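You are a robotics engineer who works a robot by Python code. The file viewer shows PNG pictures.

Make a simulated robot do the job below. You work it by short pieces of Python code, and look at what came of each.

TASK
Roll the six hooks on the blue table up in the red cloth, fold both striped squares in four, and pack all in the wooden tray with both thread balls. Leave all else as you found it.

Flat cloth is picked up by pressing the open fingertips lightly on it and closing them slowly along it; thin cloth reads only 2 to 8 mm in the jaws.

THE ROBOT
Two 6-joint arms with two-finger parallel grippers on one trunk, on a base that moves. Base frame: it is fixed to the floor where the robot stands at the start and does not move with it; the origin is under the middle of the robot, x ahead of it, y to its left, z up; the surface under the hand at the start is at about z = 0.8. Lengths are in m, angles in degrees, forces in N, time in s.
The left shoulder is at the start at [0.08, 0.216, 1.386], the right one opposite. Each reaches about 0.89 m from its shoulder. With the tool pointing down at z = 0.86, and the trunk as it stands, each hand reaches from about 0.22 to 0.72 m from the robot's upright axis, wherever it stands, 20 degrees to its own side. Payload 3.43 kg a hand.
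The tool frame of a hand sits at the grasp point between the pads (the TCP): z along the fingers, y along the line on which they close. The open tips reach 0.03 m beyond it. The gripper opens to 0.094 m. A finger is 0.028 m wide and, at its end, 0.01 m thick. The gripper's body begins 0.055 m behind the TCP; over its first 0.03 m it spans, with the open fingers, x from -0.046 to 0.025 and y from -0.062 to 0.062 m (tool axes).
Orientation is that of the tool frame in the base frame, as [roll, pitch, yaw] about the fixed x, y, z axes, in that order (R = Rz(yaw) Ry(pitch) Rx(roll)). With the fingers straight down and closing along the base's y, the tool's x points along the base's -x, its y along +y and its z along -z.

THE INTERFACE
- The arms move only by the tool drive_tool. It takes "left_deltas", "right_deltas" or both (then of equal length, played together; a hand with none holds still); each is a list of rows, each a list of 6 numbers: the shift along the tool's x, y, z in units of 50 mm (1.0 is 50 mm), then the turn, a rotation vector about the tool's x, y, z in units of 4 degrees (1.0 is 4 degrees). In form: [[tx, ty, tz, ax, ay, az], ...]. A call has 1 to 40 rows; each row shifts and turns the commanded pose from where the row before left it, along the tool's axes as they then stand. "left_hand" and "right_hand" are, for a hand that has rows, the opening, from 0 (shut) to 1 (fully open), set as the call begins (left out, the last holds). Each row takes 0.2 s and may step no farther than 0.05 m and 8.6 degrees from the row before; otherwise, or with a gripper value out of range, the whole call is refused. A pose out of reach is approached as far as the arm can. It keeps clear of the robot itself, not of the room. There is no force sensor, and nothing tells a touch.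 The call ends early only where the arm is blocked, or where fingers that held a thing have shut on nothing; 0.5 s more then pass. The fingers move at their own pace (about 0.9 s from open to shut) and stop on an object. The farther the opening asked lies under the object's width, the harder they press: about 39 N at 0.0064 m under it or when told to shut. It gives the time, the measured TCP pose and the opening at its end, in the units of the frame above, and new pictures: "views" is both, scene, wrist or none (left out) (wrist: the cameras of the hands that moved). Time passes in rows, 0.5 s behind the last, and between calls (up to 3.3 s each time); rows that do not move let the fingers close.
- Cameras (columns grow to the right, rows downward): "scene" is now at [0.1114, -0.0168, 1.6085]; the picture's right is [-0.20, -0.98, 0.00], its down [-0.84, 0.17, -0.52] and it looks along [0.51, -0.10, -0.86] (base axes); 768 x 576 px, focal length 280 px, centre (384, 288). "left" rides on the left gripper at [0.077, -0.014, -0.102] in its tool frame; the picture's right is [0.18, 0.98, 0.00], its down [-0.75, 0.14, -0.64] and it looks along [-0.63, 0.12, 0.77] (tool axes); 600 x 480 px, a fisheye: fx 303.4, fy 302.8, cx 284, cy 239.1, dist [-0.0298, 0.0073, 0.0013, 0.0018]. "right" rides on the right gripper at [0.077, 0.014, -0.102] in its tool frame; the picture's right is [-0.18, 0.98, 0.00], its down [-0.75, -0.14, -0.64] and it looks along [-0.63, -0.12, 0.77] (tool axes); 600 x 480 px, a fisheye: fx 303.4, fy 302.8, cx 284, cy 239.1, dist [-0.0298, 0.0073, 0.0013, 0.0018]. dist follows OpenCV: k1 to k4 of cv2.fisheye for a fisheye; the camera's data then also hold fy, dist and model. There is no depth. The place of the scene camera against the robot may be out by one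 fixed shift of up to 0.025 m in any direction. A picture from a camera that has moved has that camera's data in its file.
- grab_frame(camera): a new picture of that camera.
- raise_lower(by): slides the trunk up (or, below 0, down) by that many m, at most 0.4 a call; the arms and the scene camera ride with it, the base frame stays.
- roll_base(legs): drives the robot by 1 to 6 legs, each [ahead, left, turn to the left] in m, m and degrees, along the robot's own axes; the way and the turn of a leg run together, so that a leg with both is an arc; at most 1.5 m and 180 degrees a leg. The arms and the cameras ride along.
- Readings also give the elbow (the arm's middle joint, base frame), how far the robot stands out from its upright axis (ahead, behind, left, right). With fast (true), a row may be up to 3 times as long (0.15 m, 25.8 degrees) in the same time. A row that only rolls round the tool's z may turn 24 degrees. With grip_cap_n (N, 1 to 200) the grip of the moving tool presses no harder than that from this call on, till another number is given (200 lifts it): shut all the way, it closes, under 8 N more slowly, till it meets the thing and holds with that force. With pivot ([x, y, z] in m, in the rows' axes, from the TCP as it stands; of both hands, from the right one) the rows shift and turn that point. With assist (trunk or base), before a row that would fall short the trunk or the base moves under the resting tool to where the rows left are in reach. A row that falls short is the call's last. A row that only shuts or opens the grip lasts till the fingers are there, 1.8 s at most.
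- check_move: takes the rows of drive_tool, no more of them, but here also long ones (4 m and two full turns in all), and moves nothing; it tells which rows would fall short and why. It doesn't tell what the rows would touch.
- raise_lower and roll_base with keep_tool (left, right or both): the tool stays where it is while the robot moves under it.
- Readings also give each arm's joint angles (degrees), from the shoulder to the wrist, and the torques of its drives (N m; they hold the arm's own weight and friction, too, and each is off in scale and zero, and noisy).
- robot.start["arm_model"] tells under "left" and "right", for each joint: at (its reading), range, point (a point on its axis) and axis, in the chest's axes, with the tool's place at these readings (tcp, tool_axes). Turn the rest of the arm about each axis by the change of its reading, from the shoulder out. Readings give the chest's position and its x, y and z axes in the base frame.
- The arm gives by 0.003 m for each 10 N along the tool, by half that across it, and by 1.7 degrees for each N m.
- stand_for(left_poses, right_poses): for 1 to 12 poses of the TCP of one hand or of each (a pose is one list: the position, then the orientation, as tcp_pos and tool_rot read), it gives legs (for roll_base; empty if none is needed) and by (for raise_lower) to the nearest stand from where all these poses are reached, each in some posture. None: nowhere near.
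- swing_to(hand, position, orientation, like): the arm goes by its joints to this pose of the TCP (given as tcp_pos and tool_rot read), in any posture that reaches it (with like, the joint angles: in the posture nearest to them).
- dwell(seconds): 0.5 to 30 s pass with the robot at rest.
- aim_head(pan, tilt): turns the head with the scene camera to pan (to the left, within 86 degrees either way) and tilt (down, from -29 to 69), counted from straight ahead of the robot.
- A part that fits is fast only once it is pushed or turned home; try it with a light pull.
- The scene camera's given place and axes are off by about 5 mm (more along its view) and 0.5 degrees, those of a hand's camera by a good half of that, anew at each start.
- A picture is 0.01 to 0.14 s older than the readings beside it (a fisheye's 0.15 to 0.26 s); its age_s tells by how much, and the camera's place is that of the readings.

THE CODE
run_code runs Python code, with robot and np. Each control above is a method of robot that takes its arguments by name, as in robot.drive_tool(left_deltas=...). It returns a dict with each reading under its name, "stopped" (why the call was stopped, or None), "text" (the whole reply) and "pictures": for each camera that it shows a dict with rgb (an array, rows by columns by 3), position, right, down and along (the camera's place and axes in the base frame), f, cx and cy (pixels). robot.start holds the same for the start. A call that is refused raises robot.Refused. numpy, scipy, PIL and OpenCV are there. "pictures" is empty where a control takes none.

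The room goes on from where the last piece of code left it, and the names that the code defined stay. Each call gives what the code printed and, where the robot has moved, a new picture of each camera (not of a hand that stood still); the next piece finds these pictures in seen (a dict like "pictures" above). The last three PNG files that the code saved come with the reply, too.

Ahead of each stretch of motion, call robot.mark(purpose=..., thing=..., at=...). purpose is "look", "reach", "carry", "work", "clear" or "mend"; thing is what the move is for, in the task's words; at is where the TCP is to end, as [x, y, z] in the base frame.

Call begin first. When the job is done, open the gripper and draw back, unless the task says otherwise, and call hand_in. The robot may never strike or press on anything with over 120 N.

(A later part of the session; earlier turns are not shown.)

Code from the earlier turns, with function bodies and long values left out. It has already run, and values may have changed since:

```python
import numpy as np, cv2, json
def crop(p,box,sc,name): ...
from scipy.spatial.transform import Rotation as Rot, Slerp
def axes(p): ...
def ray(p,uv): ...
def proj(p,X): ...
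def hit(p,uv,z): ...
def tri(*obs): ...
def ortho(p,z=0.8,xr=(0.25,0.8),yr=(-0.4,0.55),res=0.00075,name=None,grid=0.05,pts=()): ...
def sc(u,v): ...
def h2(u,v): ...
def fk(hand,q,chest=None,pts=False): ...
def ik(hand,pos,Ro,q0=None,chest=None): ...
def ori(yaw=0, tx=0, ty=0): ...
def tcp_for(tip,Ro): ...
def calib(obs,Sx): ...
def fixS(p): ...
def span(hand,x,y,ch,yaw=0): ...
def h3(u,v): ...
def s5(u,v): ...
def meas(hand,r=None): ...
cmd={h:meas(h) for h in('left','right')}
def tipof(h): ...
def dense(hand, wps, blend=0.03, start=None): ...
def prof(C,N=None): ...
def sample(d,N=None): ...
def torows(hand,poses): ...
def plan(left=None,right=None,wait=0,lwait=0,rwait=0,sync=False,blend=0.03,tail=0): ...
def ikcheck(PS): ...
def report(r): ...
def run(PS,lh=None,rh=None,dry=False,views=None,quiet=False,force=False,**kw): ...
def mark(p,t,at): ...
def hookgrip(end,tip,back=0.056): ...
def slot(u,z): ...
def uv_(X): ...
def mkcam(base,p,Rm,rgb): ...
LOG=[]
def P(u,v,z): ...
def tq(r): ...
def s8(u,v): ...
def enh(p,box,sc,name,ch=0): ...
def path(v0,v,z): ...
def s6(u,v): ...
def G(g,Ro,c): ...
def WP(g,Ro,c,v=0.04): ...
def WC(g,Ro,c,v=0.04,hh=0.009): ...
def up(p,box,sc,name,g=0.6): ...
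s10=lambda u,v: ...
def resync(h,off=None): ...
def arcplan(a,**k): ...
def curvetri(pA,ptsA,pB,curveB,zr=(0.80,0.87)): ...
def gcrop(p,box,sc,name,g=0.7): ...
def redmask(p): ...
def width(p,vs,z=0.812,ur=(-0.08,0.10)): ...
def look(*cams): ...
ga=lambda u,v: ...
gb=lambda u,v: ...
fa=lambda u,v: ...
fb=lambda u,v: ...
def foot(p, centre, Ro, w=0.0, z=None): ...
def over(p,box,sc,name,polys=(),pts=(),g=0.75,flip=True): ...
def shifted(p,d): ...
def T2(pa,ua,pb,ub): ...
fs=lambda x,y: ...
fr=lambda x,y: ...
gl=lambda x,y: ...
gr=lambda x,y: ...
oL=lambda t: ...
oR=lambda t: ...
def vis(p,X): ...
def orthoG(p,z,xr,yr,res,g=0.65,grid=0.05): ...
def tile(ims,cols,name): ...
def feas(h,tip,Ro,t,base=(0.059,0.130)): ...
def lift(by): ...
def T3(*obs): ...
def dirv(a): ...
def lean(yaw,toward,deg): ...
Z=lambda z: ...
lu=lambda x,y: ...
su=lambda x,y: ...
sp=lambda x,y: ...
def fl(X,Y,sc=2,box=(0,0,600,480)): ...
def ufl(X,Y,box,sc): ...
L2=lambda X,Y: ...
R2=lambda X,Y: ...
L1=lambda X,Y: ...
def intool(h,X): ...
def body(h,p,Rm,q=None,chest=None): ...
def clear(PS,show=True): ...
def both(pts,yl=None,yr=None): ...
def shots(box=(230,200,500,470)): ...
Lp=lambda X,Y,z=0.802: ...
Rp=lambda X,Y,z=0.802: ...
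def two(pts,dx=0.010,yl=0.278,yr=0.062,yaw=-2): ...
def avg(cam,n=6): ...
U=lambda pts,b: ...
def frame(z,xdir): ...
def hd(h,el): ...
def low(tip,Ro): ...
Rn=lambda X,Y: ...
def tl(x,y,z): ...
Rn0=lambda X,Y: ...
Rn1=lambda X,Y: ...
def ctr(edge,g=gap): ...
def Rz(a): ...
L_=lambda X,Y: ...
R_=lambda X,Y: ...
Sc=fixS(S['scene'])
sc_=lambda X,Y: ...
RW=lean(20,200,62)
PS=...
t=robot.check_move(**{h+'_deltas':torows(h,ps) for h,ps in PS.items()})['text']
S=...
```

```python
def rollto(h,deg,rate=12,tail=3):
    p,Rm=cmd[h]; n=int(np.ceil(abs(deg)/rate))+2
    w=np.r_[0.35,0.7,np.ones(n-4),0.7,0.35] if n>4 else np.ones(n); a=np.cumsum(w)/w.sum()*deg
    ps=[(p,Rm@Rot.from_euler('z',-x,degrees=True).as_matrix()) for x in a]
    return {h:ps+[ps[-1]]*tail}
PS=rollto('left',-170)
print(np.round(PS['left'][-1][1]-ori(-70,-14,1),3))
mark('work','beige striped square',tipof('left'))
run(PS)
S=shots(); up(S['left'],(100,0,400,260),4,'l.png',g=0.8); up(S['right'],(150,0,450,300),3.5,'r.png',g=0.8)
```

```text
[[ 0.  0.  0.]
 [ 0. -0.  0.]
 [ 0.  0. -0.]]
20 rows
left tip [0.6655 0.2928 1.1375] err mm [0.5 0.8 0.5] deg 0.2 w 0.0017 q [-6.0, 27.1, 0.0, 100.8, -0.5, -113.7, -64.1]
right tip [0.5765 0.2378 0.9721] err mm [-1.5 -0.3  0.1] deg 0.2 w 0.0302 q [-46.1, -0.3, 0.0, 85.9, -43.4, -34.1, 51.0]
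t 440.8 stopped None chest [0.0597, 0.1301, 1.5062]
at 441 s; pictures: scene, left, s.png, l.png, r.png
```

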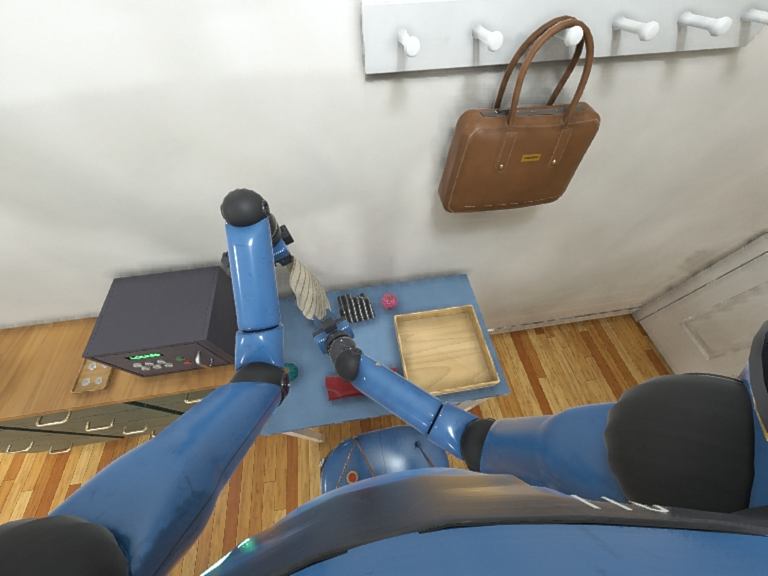

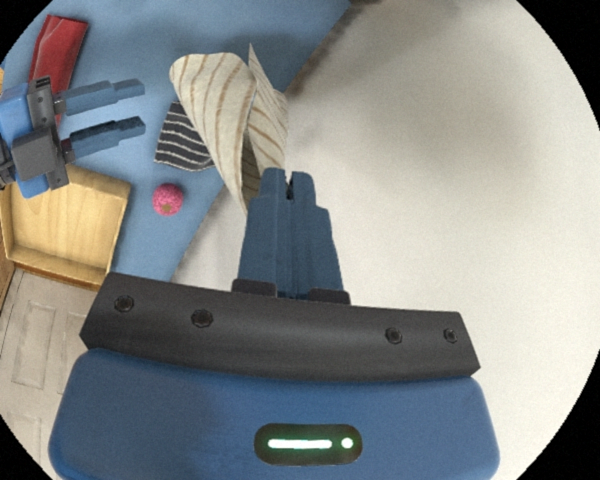

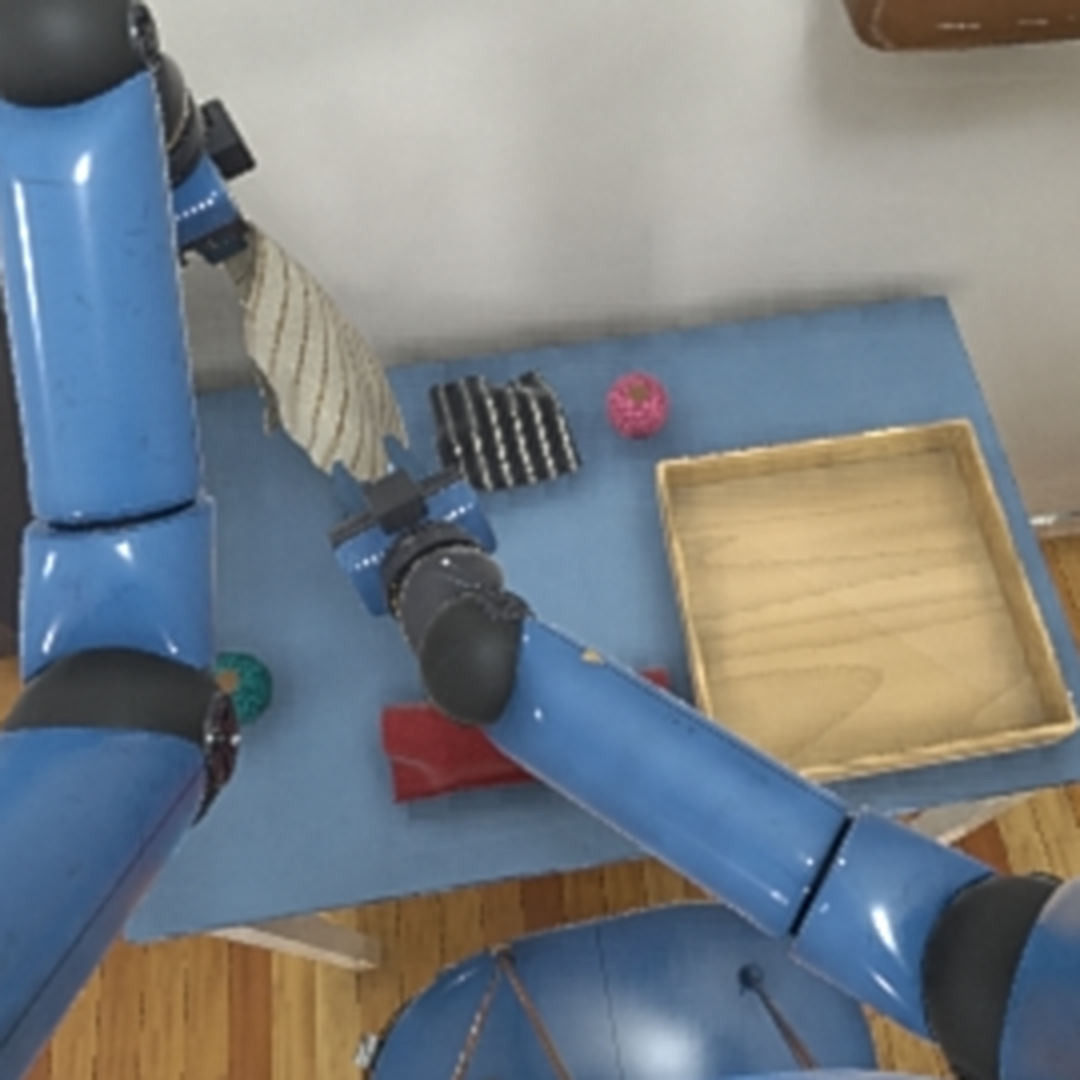

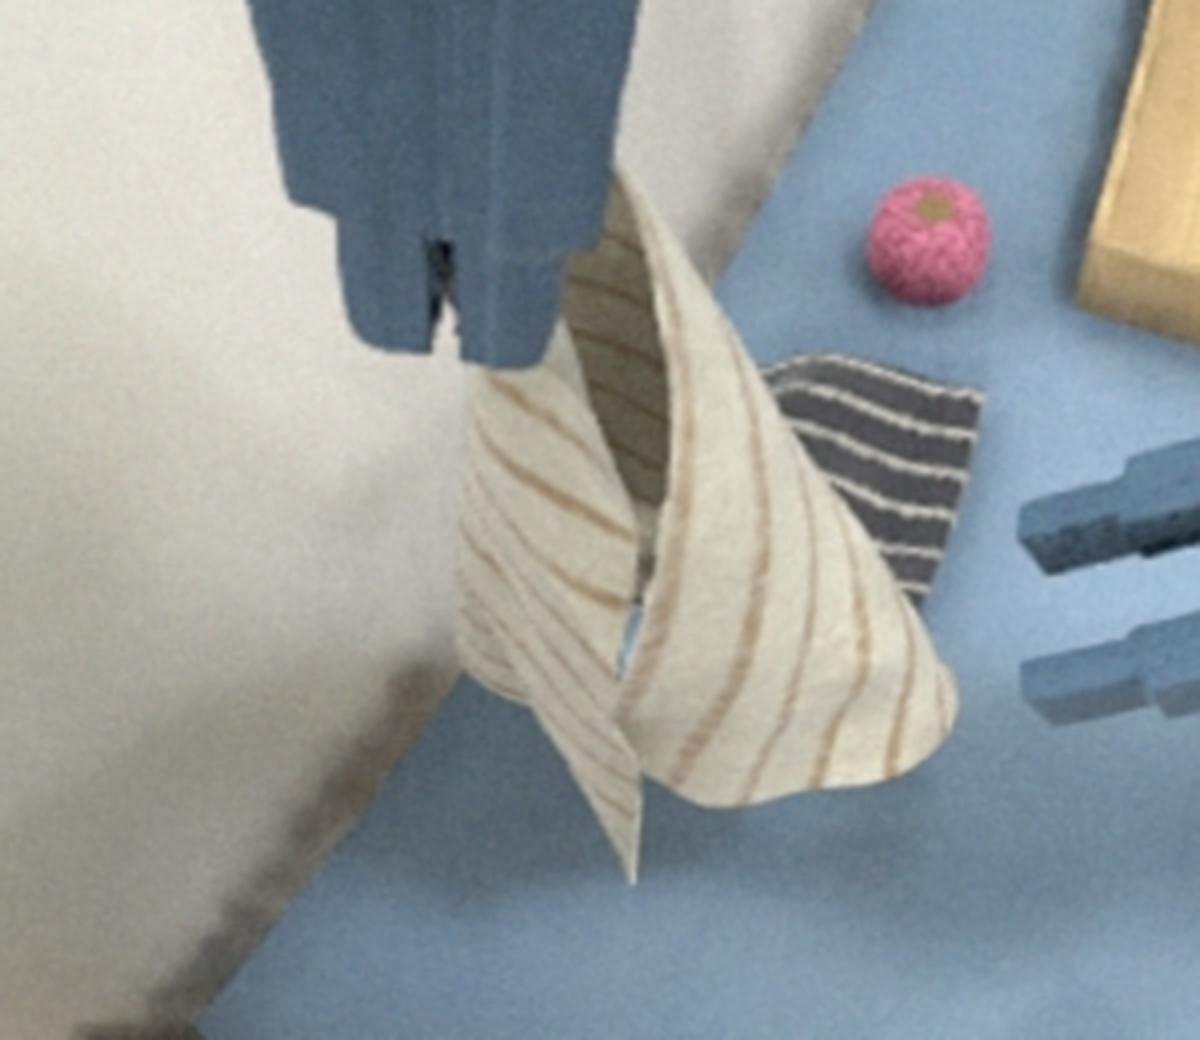

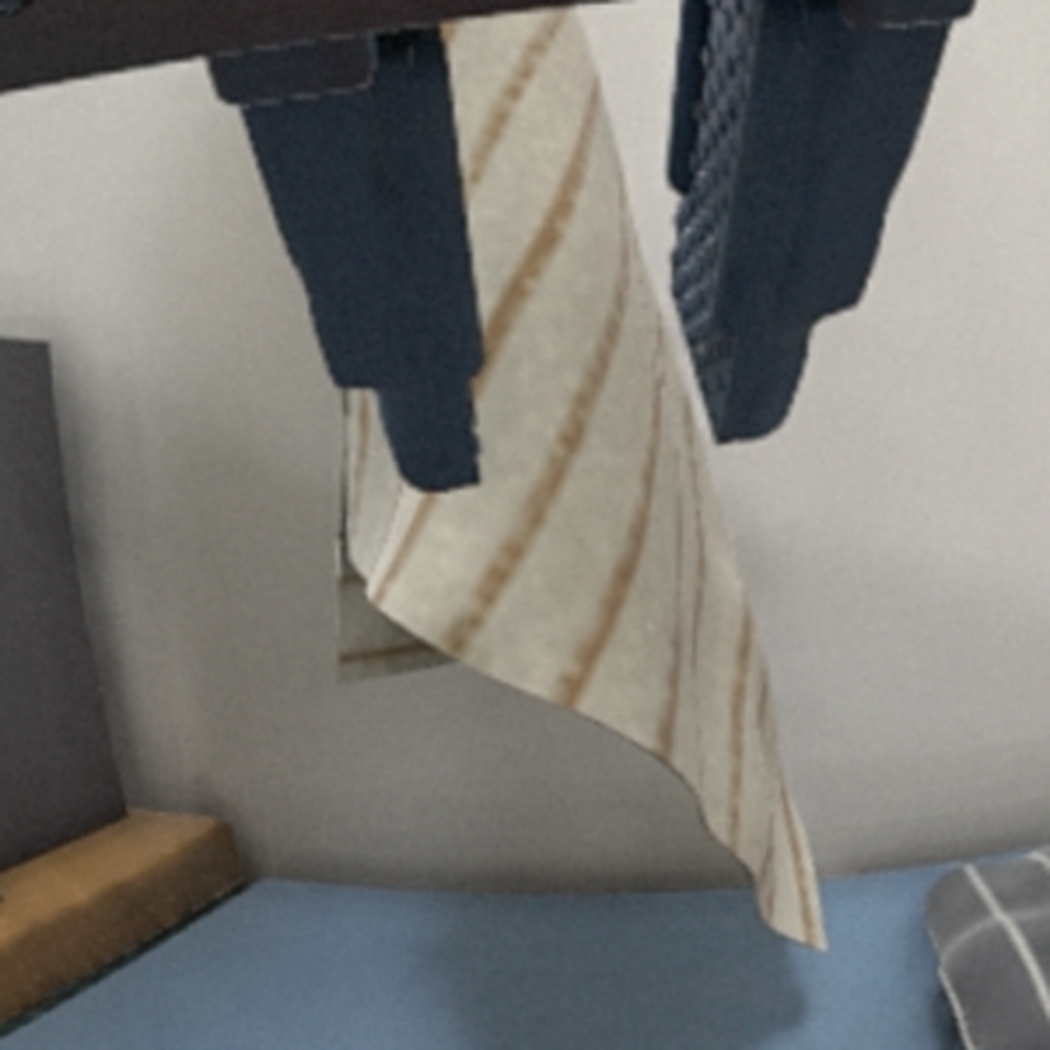

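```python
print('G',T3((S['right'],ufl(827,950,(150,0,450,300),3.5)),(fixS(S['scene']),(230+408/4,200+445/4))))
print('F',T3((S['right'],ufl(338,682,(150,0,450,300),3.5)),(S['left'],ufl(633,885,(100,0,400,260),4))))
for tip in ([0.69,0.29,1.12],[0.695,0.29,1.118],[0.70,0.29,1.118]):
    print(tip,[(tx,round(feas('left',np.array(tip),ori(15,tx,0),0.12)[0][5],1)) for tx in(-3,-4,-5,-6,-7)])
```

```text
G (array([0.657 , 0.2222, 0.8296]), array([1.4, 1.4]))
F (array([0.6442, 0.3264, 0.9141]), array([1.1, 1.1]))
[0.69, 0.29, 1.12] [(-3, np.float64(-115.0)), (-4, np.float64(-114.8)), (-5, np.float64(-114.3)), (-6, np.float64(-113.8)), (-7, np.float64(-113.2))]
[0.695, 0.29, 1.118] [(-3, np.float64(-114.4)), (-4, np.float64(-113.9)), (-5, np.float64(-113.4)), (-6, np.float64(-112.9)), (-7, np.float64(-112.3))]
[0.7, 0.29, 1.118] [(-3, np.float64(-113.8)), (-4, np.float64(-113.3)), (-5, np.float64(-112.8)), (-6, np.float64(-112.2)), (-7, np.float64(-111.7))]
at 441 s; pictures: none, as the robot has not moved
```

```python
mark('work','beige striped square',[0.695,0.292,1.12])
run(plan(left=[([0.693,0.294,1.128],ori(-35,-6,0),0.02),([0.695,0.294,1.119],ori(12,-3.5,0),0.02)],tail=4))
S=shots(); up(S['left'],(100,0,400,260),4,'l.png',g=0.8); up(S['right'],(150,0,450,300),3.5,'r.png',g=0.8)
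```

```text
16 rows
left tip [0.6957 0.2946 1.1195] err mm [0.6 0.6 0.5] deg 0.2 w 0.0017 q [-5.4, 36.6, 0.0, 81.5, -0.3, -114.4, 17.1]
right tip [0.5765 0.2378 0.9721] err mm [-1.5 -0.3  0.1] deg 0.2 w 0.0302 q [-46.1, -0.3, 0.0, 85.9, -43.4, -34.1, 51.0]
t 444.6 stopped None chest [0.0596, 0.1301, 1.5062]
at 445 s; pictures: scene, left, s.png, l.png, r.png
```

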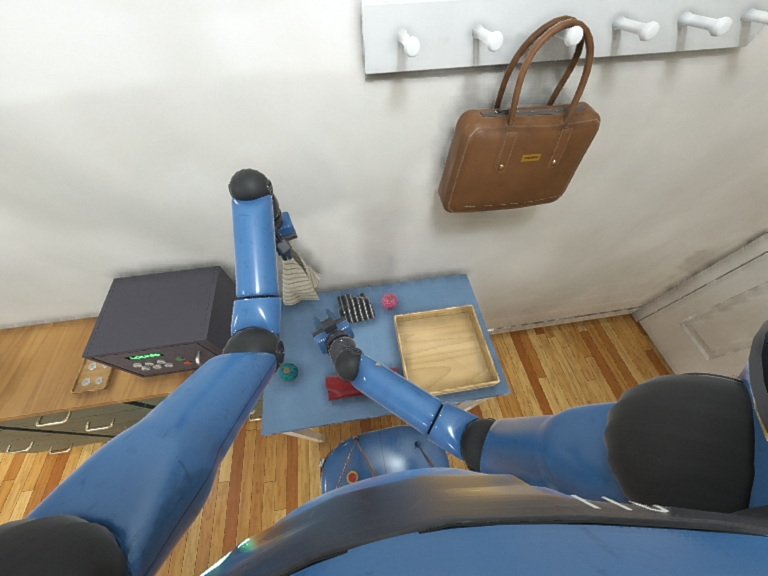

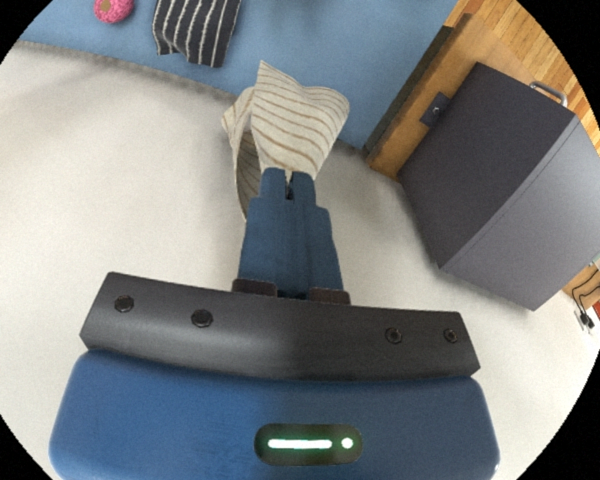

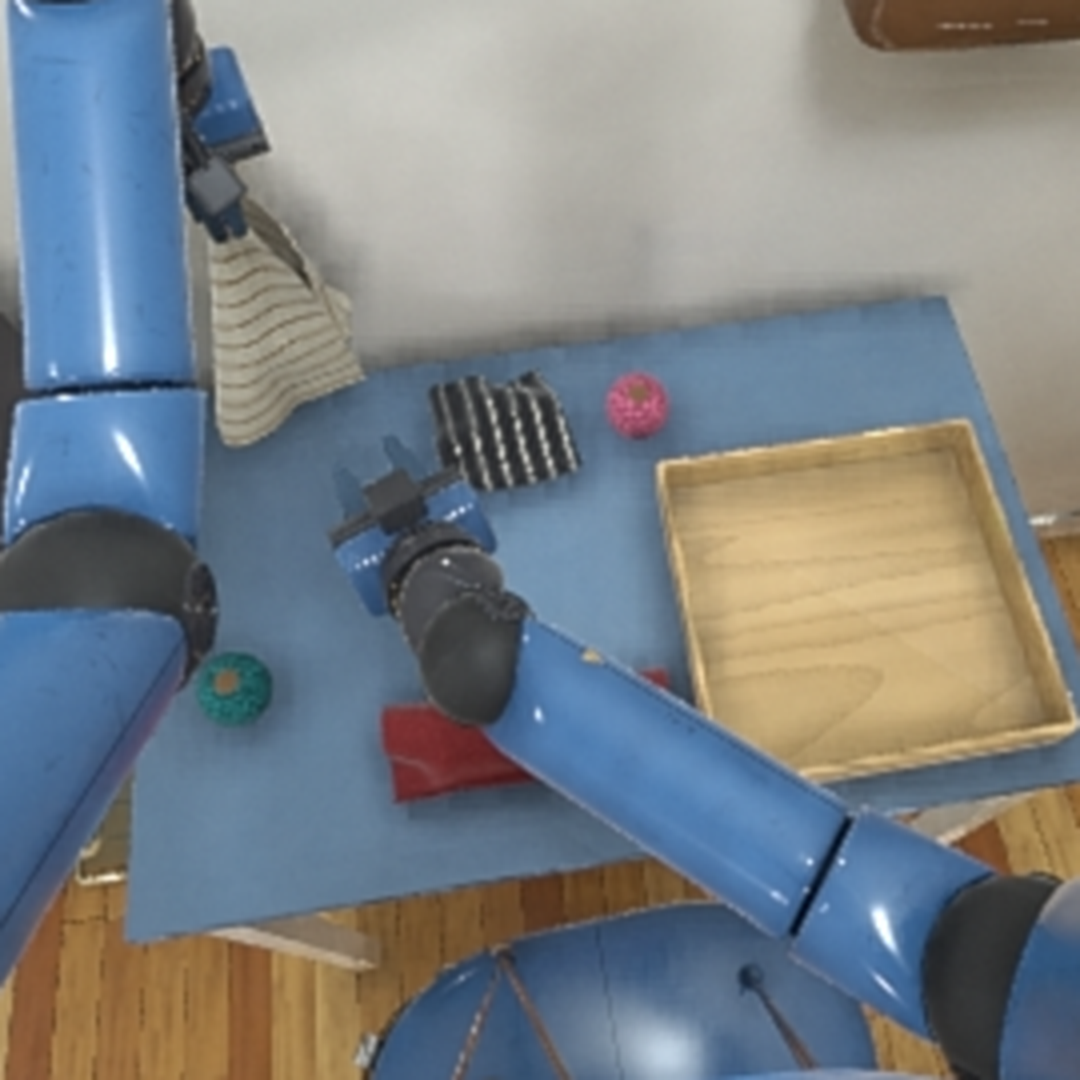

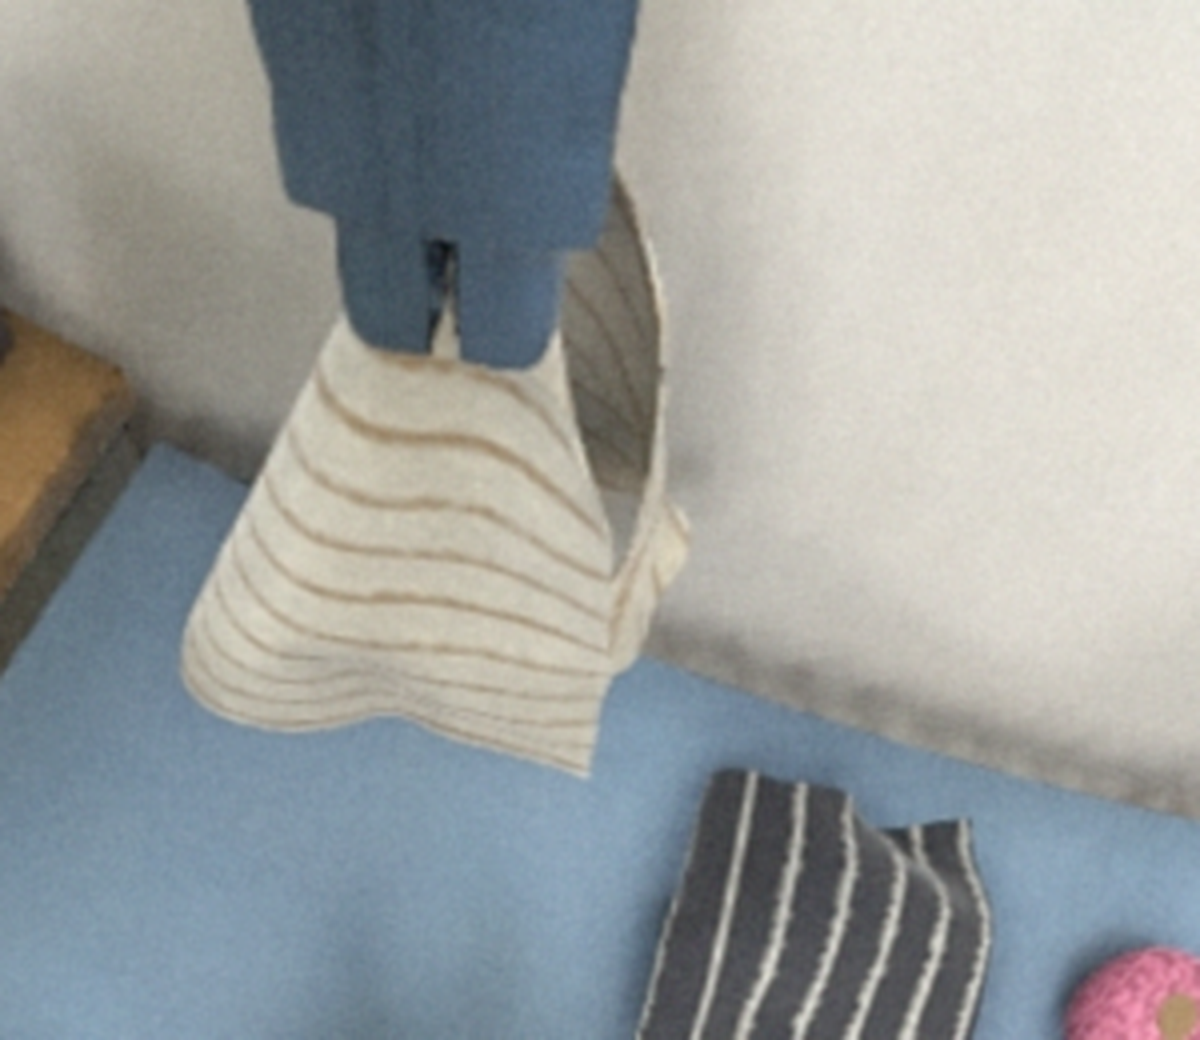

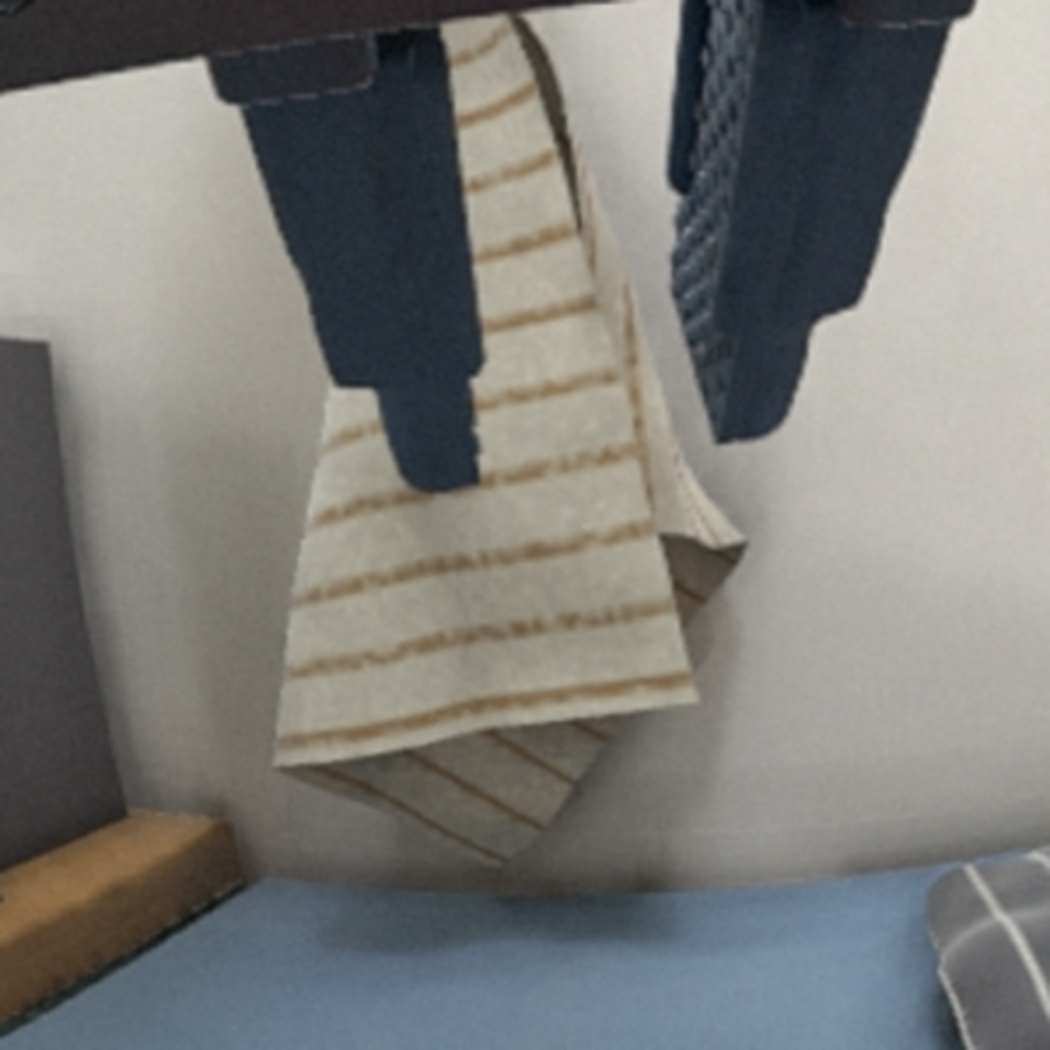

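```python
bl=(100,0,400,260);br=(150,0,450,300)
L_=lambda X,Y:(S['left'],ufl(X,Y,bl,4)); R_=lambda X,Y:(S['right'],ufl(X,Y,br,3.5))
F=T3(L_(588,779),R_(698,703));print('F',F);F=F[0]
for a,b in [((594,745),(678,607)),((598,722),(660,528)),((602,697),(642,450))]: print(T3(L_(*a),R_(*b)))
eL=[ufl(*p,bl,4) for p in [(588,779),(500,750),(400,714),(340,728),(270,730),(200,700),(183,660)]]
eR=[ufl(*p,br,3.5) for p in [(698,703),(600,716),(500,730),(400,752),(300,766)]]
for X,d in curvetri(S['right'],eR,S['left'],eL,zr=(0.84,0.95)): print('edge',X,round(d,1))
print('G',hit(S['right'],ufl(505,865,br,3.5),0.815))
for tip,h,el in [([0.66,0.21,0.895],50,25),([0.66,0.21,0.895],50,32),([0.65,0.21,0.895],35,28),([0.65,0.21,0.895],35,35),([0.64,0.22,0.895],25,30)]:
    q,e=feas('right',np.array(tip),lean(h,180+h,90-el),0.12);print(tip,h,el,np.round(q),round(e,1))
```

```text
F (array([0.6892, 0.249 , 0.8905]), array([1.9, 1.9]))
(array([0.6939, 0.2516, 0.9159]), array([1.3, 1.3]))
(array([0.6952, 0.2534, 0.9371]), array([0.9, 0.9]))
(array([0.6963, 0.2552, 0.9578]), array([0.6, 0.6]))
edge [0.6899 0.2511 0.89  ] 0.1
edge [0.6888 0.2769 0.8895] 0.3
edge [0.6888 0.305  0.8875] 0.1
edge [0.6732 0.3278 0.887 ] 0.2
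edge [0.6678 0.3561 0.8845] 0.1
G [0.7545 0.34   0.815 ]
[0.66, 0.21, 0.895] 50 25 [-19.  17.   0.  47. -94.  28.  80.] 0.0
[0.66, 0.21, 0.895] 50 32 [-20.  16.   0.  53.  61. -29. -75.] 0.0
[0.65, 0.21, 0.895] 35 28 [-27.  11.   0.  58.  46.  -9. -49.] 0.0
[0.65, 0.21, 0.895] 35 35 [-28.  11.   0.  62.  19. -19. -22.] 0.0
[0.64, 0.22, 0.895] 25 30 [-35.  10.   0.  60. -39. -13.  44.] 0.0
at 445 s; pictures: none, as the robot has not moved
```

```python
RF=lean(50,230,65)
PS=plan(left=[([0.677,0.260,1.12],ori(-22,-5.5,0),0.008)],right=[([0.615,0.197,0.922],RF,0.012)],tail=4)
q=None
for p,Rm in PS['right']: q,e=ik('right',p,Rm,q);print(np.round(q),end=' ')
t=robot.check_move(**{h+'_deltas':torows(h,ps) for h,ps in PS.items()})['text'];print(t,clear(PS,False),ikcheck(PS),low(np.array([0.655,0.245,0.893]),RF))
if 'every row' in t:
    mark('reach','beige striped square',[0.652,0.242,0.895])
    run(PS)
    S=shots(); up(S['left'],(100,0,400,260),4,'l.png',g=0.8); up(S['right'],(150,0,450,300),3.5,'r.png',g=0.8)
```

```text
[-44.  -0.   0.  85. -40. -31.  47.] [-40.  -1.   0.  84. -31. -25.  35.] [-37.  -1.   0.  83. -16. -19.  18.] [-33.  -1.   0.  81.   8. -17.  -8.] [-29.   0.   0.  78.  34. -18. -37.] [-25.   1.   0.  75.  53. -21. -59.] [-21.   3.   0.  71.  65. -27. -74.] [-19.   5.   0.  69.  69. -30. -80.] [-19.   5.   0.  69.  69. -30. -80.] [-19.   5.   0.  69.  69. -30. -80.] [-19.   5.   0.  69.  69. -30. -80.] [-19.   5.   0.  69.  69. -30. -80.] IK jump right 3 [  4.   0.   0.  -2.  24.   3. -26.]
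IK jump right 4 [  4.   1.   0.  -3.  26.  -1. -29.]
every row is in reach (0, np.float64(0.128), 'fore', 'fore', np.float64(0.196)) True [array([0.5708, 0.098 , 0.8549]), array([0.5248, 0.1366, 0.8549]), array([0.5817, 0.1109, 0.8911])]
IK jump right 3 [  4.   0.   0.  -2.  24.   3. -26.]
IK jump right 4 [  4.   1.   0.  -3.  26.  -1. -29.]
12 rows
left tip [0.6778 0.2603 1.1203] err mm [0.7 0.2 0.3] deg 0.3 w 0.0017 q [-9.5, 33.4, 0.0, 87.4, -1.2, -115.2, -12.8]
right tip [0.6139 0.1975 0.9218] err mm [-1.1  0.4 -0.4] deg 0.4 w 0.0302 q [-19.5, 4.4, 0.0, 68.7, 69.7, -29.5, -80.8]
t 451.6 stopped None chest [0.0596, 0.13, 1.5062]
at 452 s; pictures: scene, right, left, s.png, l.png, r.png
```

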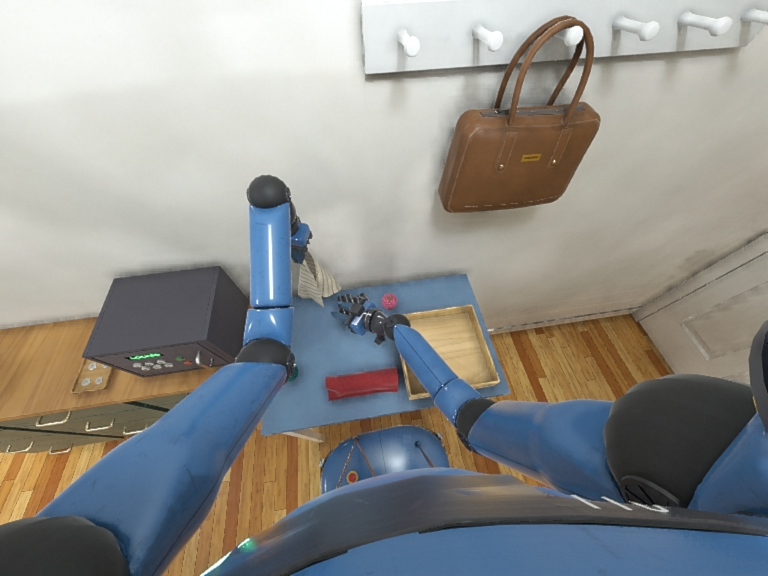

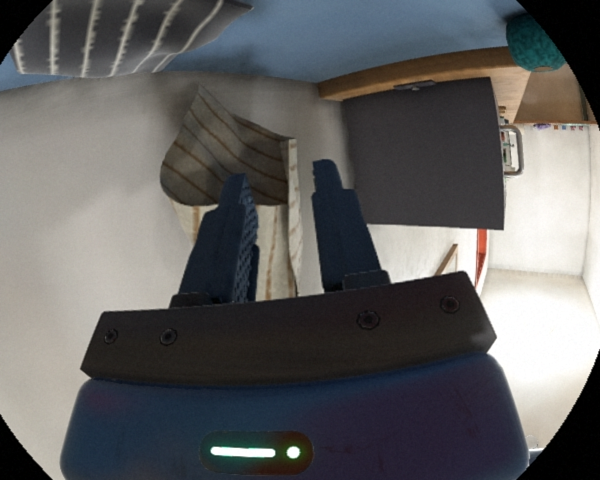

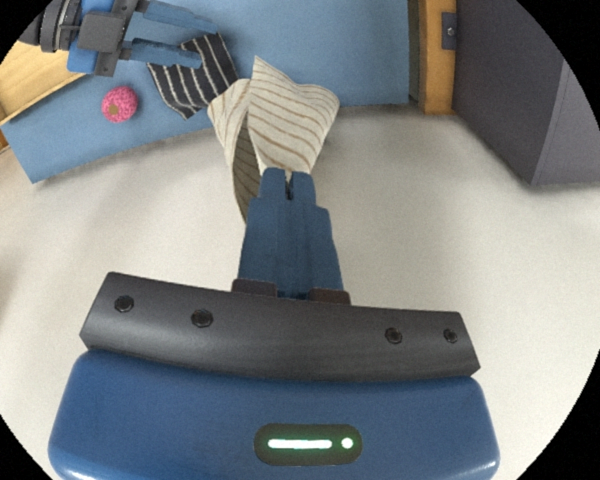

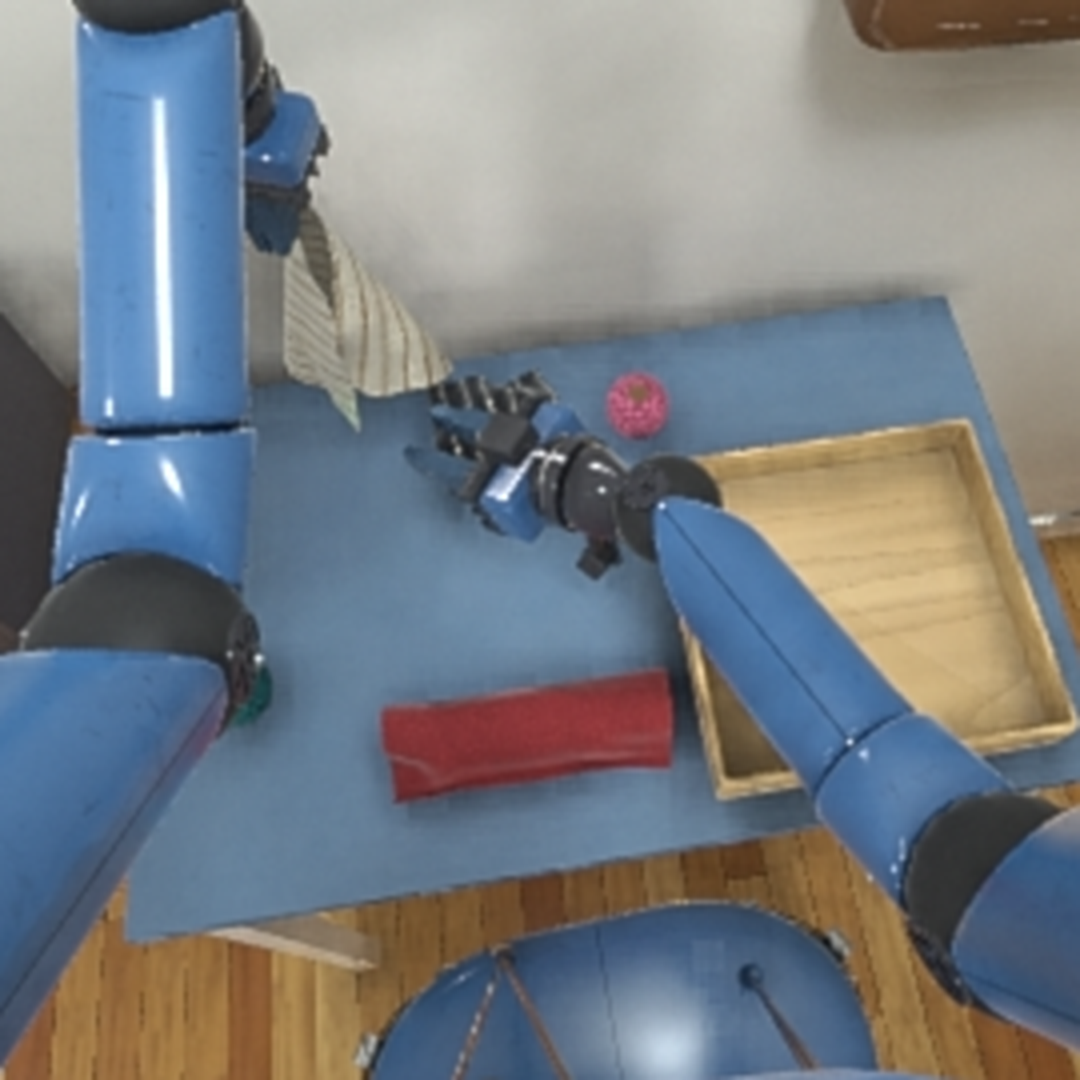

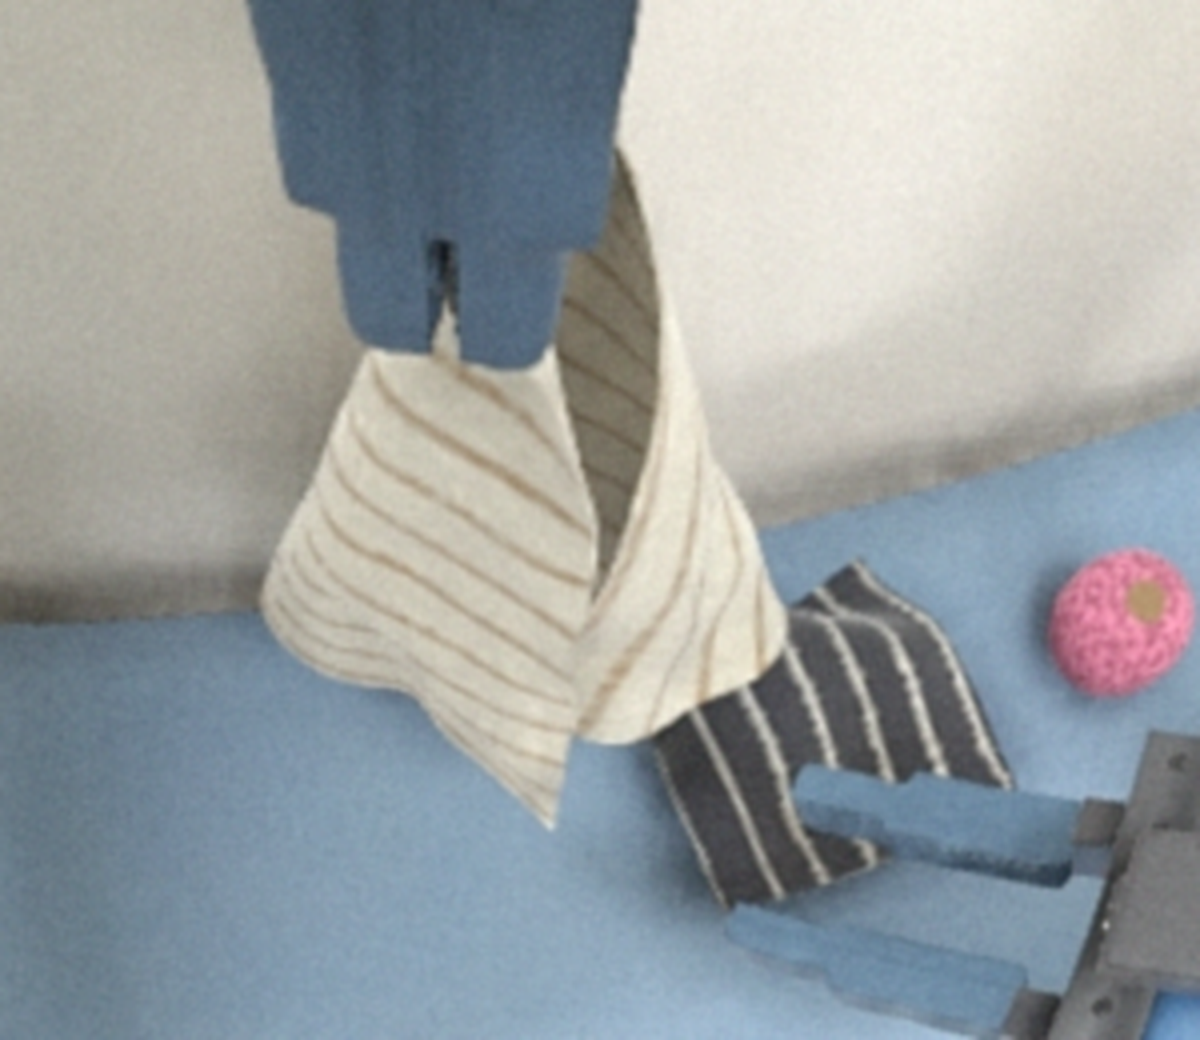

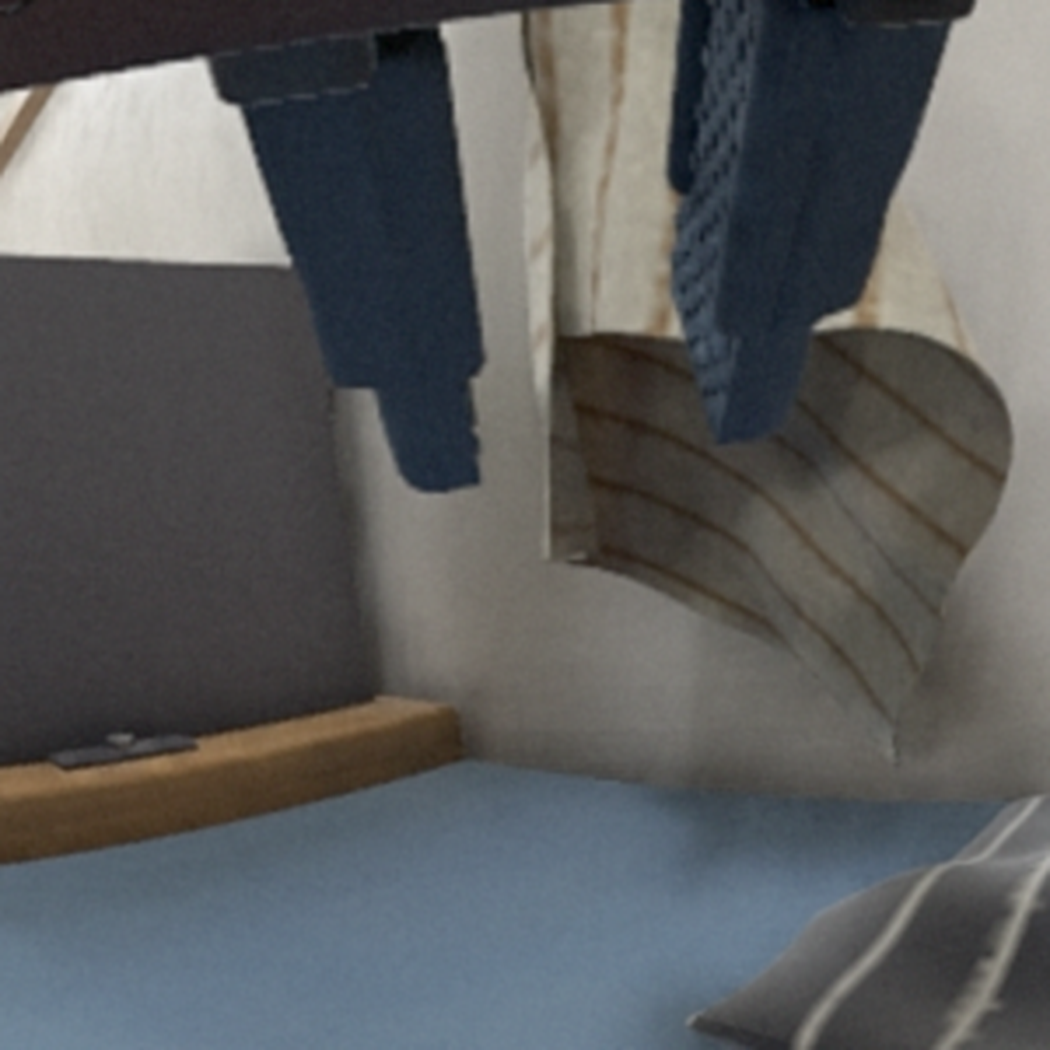

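```python
X,e=T3(L_(553,829),R_(549,562));print('F',X,e,intool('right',X));F=X
hL=[ufl(*p,bl,4) for p in [(553,829),(560,790),(566,760),(572,730),(576,690),(580,640)]]
hR=[ufl(*p,br,3.5) for p in [(549,580),(549,562),(550,450),(553,340),(553,200),(545,100)]]
for X,d in curvetri(S['left'],hL,S['right'],hR,zr=(0.86,1.0)): print('edge',X,round(d,1),intool('right',X))
hL=[ufl(*p,bl,4) for p in [(500,785),(450,740),(415,695)]]
for uv in hL: X=hit(S['left'],uv,F[2]-0.001);print(X,intool('right',X))
```

```text
F [0.6441 0.2459 0.8937] [1.2 1.2] [ 2.1  8.  63. ]
edge [0.6437 0.2464 0.89  ] 1.8 [ 5.3  8.6 64.7]
edge [0.65   0.2444 0.917 ] 0.1 [-20.2   2.5  55.7]
edge [0.6538 0.243  0.937 ] 0.1 [-39.   -1.3  48.7]
edge [0.6571 0.2419 0.9555] 0.1 [-56.3  -4.6  42.1]
edge [0.6608 0.2415 0.9785] 0.1 [-78.1  -7.6  34.4]
edge [0.6676 0.2399 0.994 ] 6.5 [-93.5 -13.8  30.9]
[0.6599 0.2583 0.8927] [-5.2  3.9 81.3]
[0.6766 0.2694 0.8927] [-13.2  -1.8  98.8]
[0.6926 0.2767 0.8927] [-19.8  -9.4 113.3]
at 452 s; pictures: none, as the robot has not moved
```

```python
t0=tipof('right').copy()
tgtR=t0+RF@np.array([-6,5.5,77])/1000
run(plan(right=[(t0+RF@np.array([-5,5.5,40])/1000,RF,0.018),(tgtR,RF,0.012)],blend=0.01))
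look('left','right');S=LOG[-1]; up(S['left'],(170,20,330,140),7,'l.png',g=0.8); up(S['right'],(200,90,380,270),5.5,'r.png',g=0.7)
```

```text
7 rows
left tip [0.6777 0.2604 1.1203] err mm [0.6 0.3 0.3] deg 0.3 w 0.0017 q [-9.5, 33.4, 0.0, 87.4, -1.2, -115.2, -12.8]
right tip [0.6552 0.2567 0.8954] err mm [-2.1  0.8  0.4] deg 0.2 w 0.0302 q [-25.3, 19.6, 0.0, 42.2, 92.7, -22.2, -104.0]
t 455.5 stopped None chest [0.0595, 0.1302, 1.5062]
at 456 s; pictures: scene, right, l.png, r.png
```

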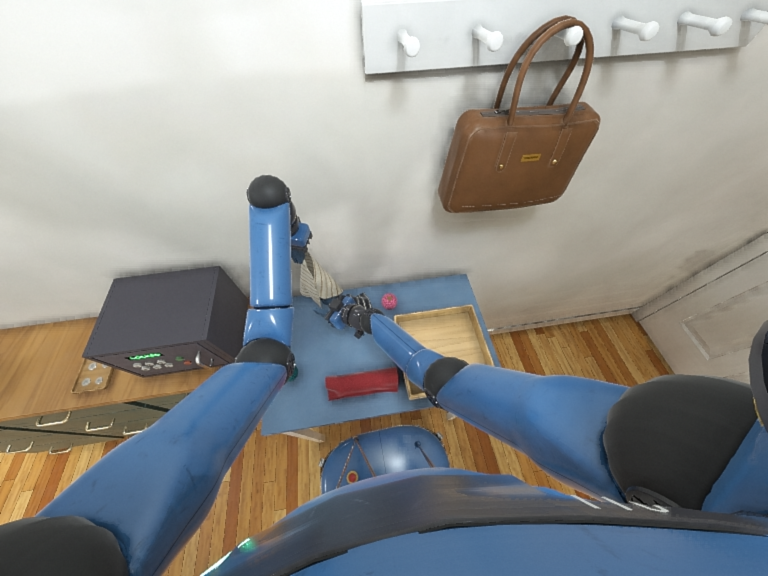

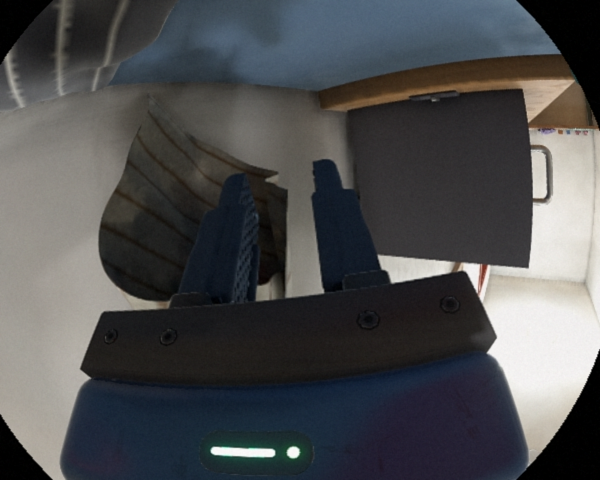

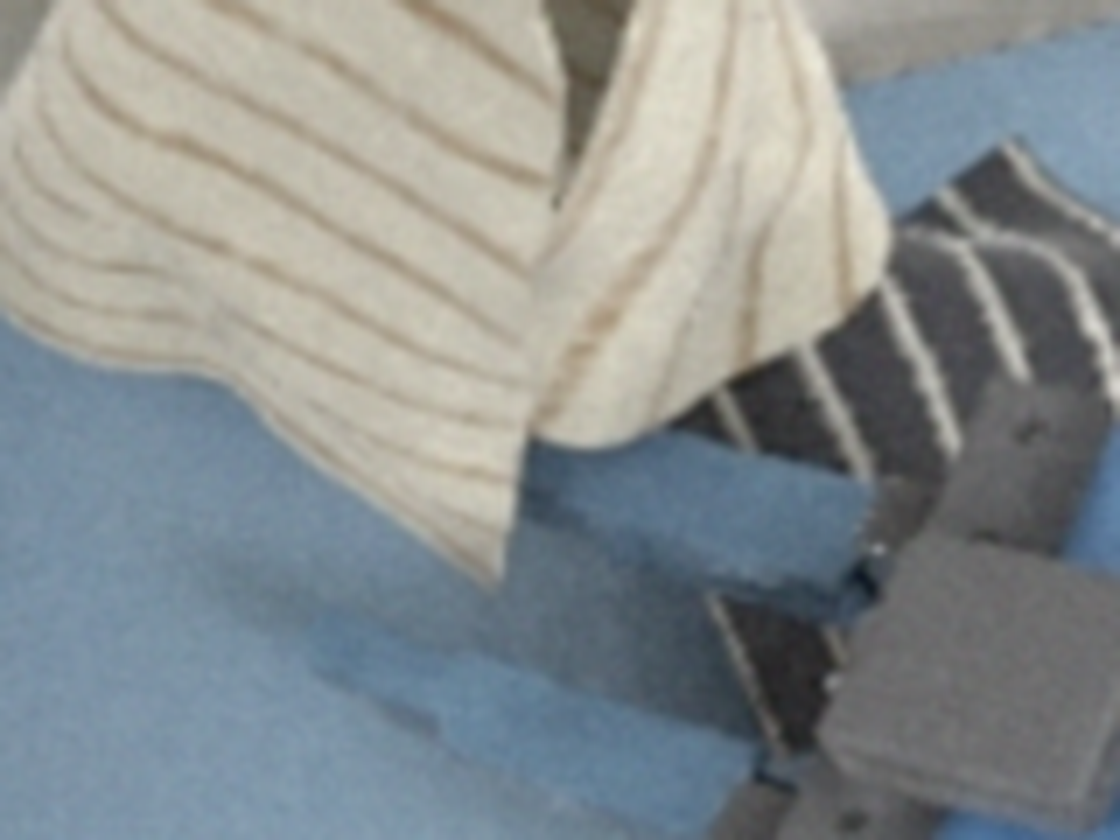

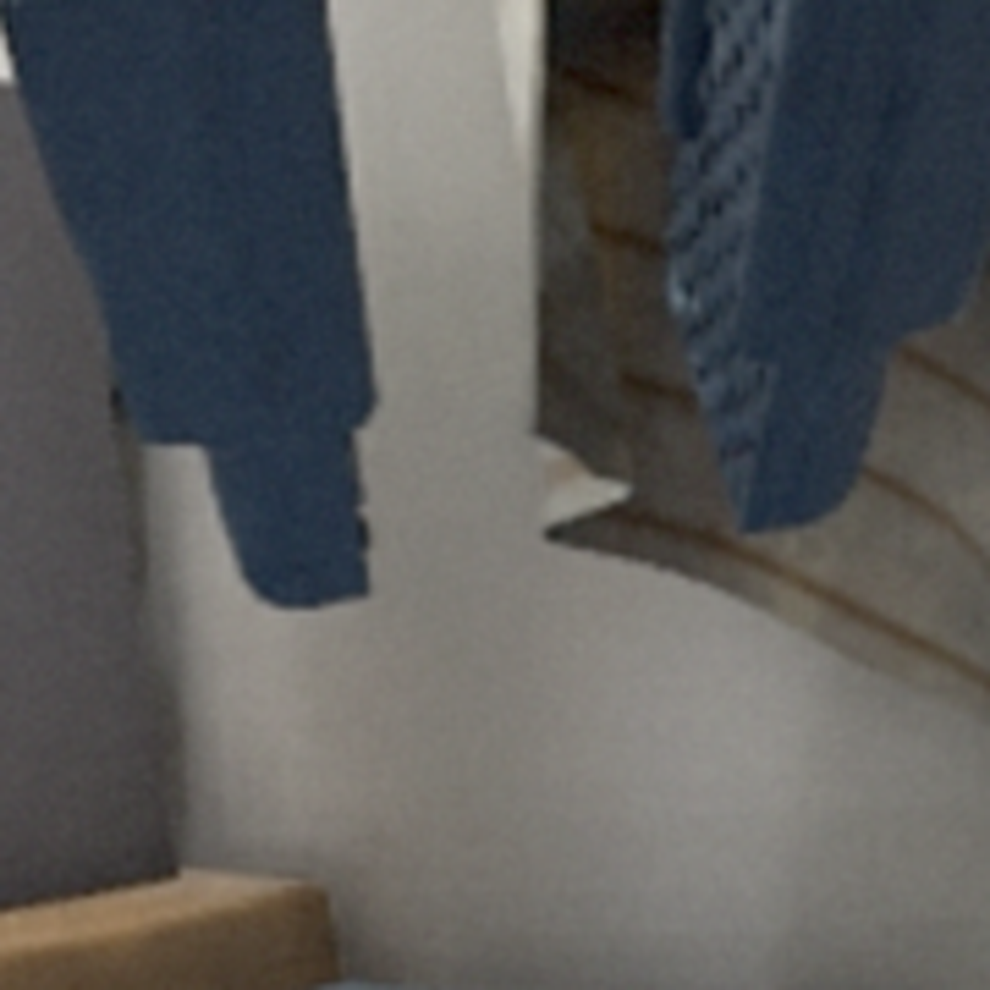

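```python
mark('reach','beige striped square, second corner',tgtR)
r=run(plan(right=[],wait=1),rh=0,grip_cap_n=18)
report()
S=shots()
```

```text
1 rows
left tip [0.6777 0.2603 1.1203] err mm [0.6 0.2 0.3] deg 0.3 w 0.0017 q [-9.5, 33.4, 0.0, 87.4, -1.2, -115.2, -12.8]
right tip [0.6558 0.2564 0.8953] err mm [-1.5  0.5  0.4] deg 0.1 w 0.0017 q [-25.2, 19.7, 0.0, 42.1, 92.6, -22.3, -103.9]
t 457.8 stopped None chest [0.0596, 0.13, 1.5062]
Traceback (most recent call last):
  File "code242", line 3, in <module>
    report()
    ~~~~~~^^
TypeError: report() missing 1 required positional argument: 'r'
at 458 s; pictures: scene, right
```

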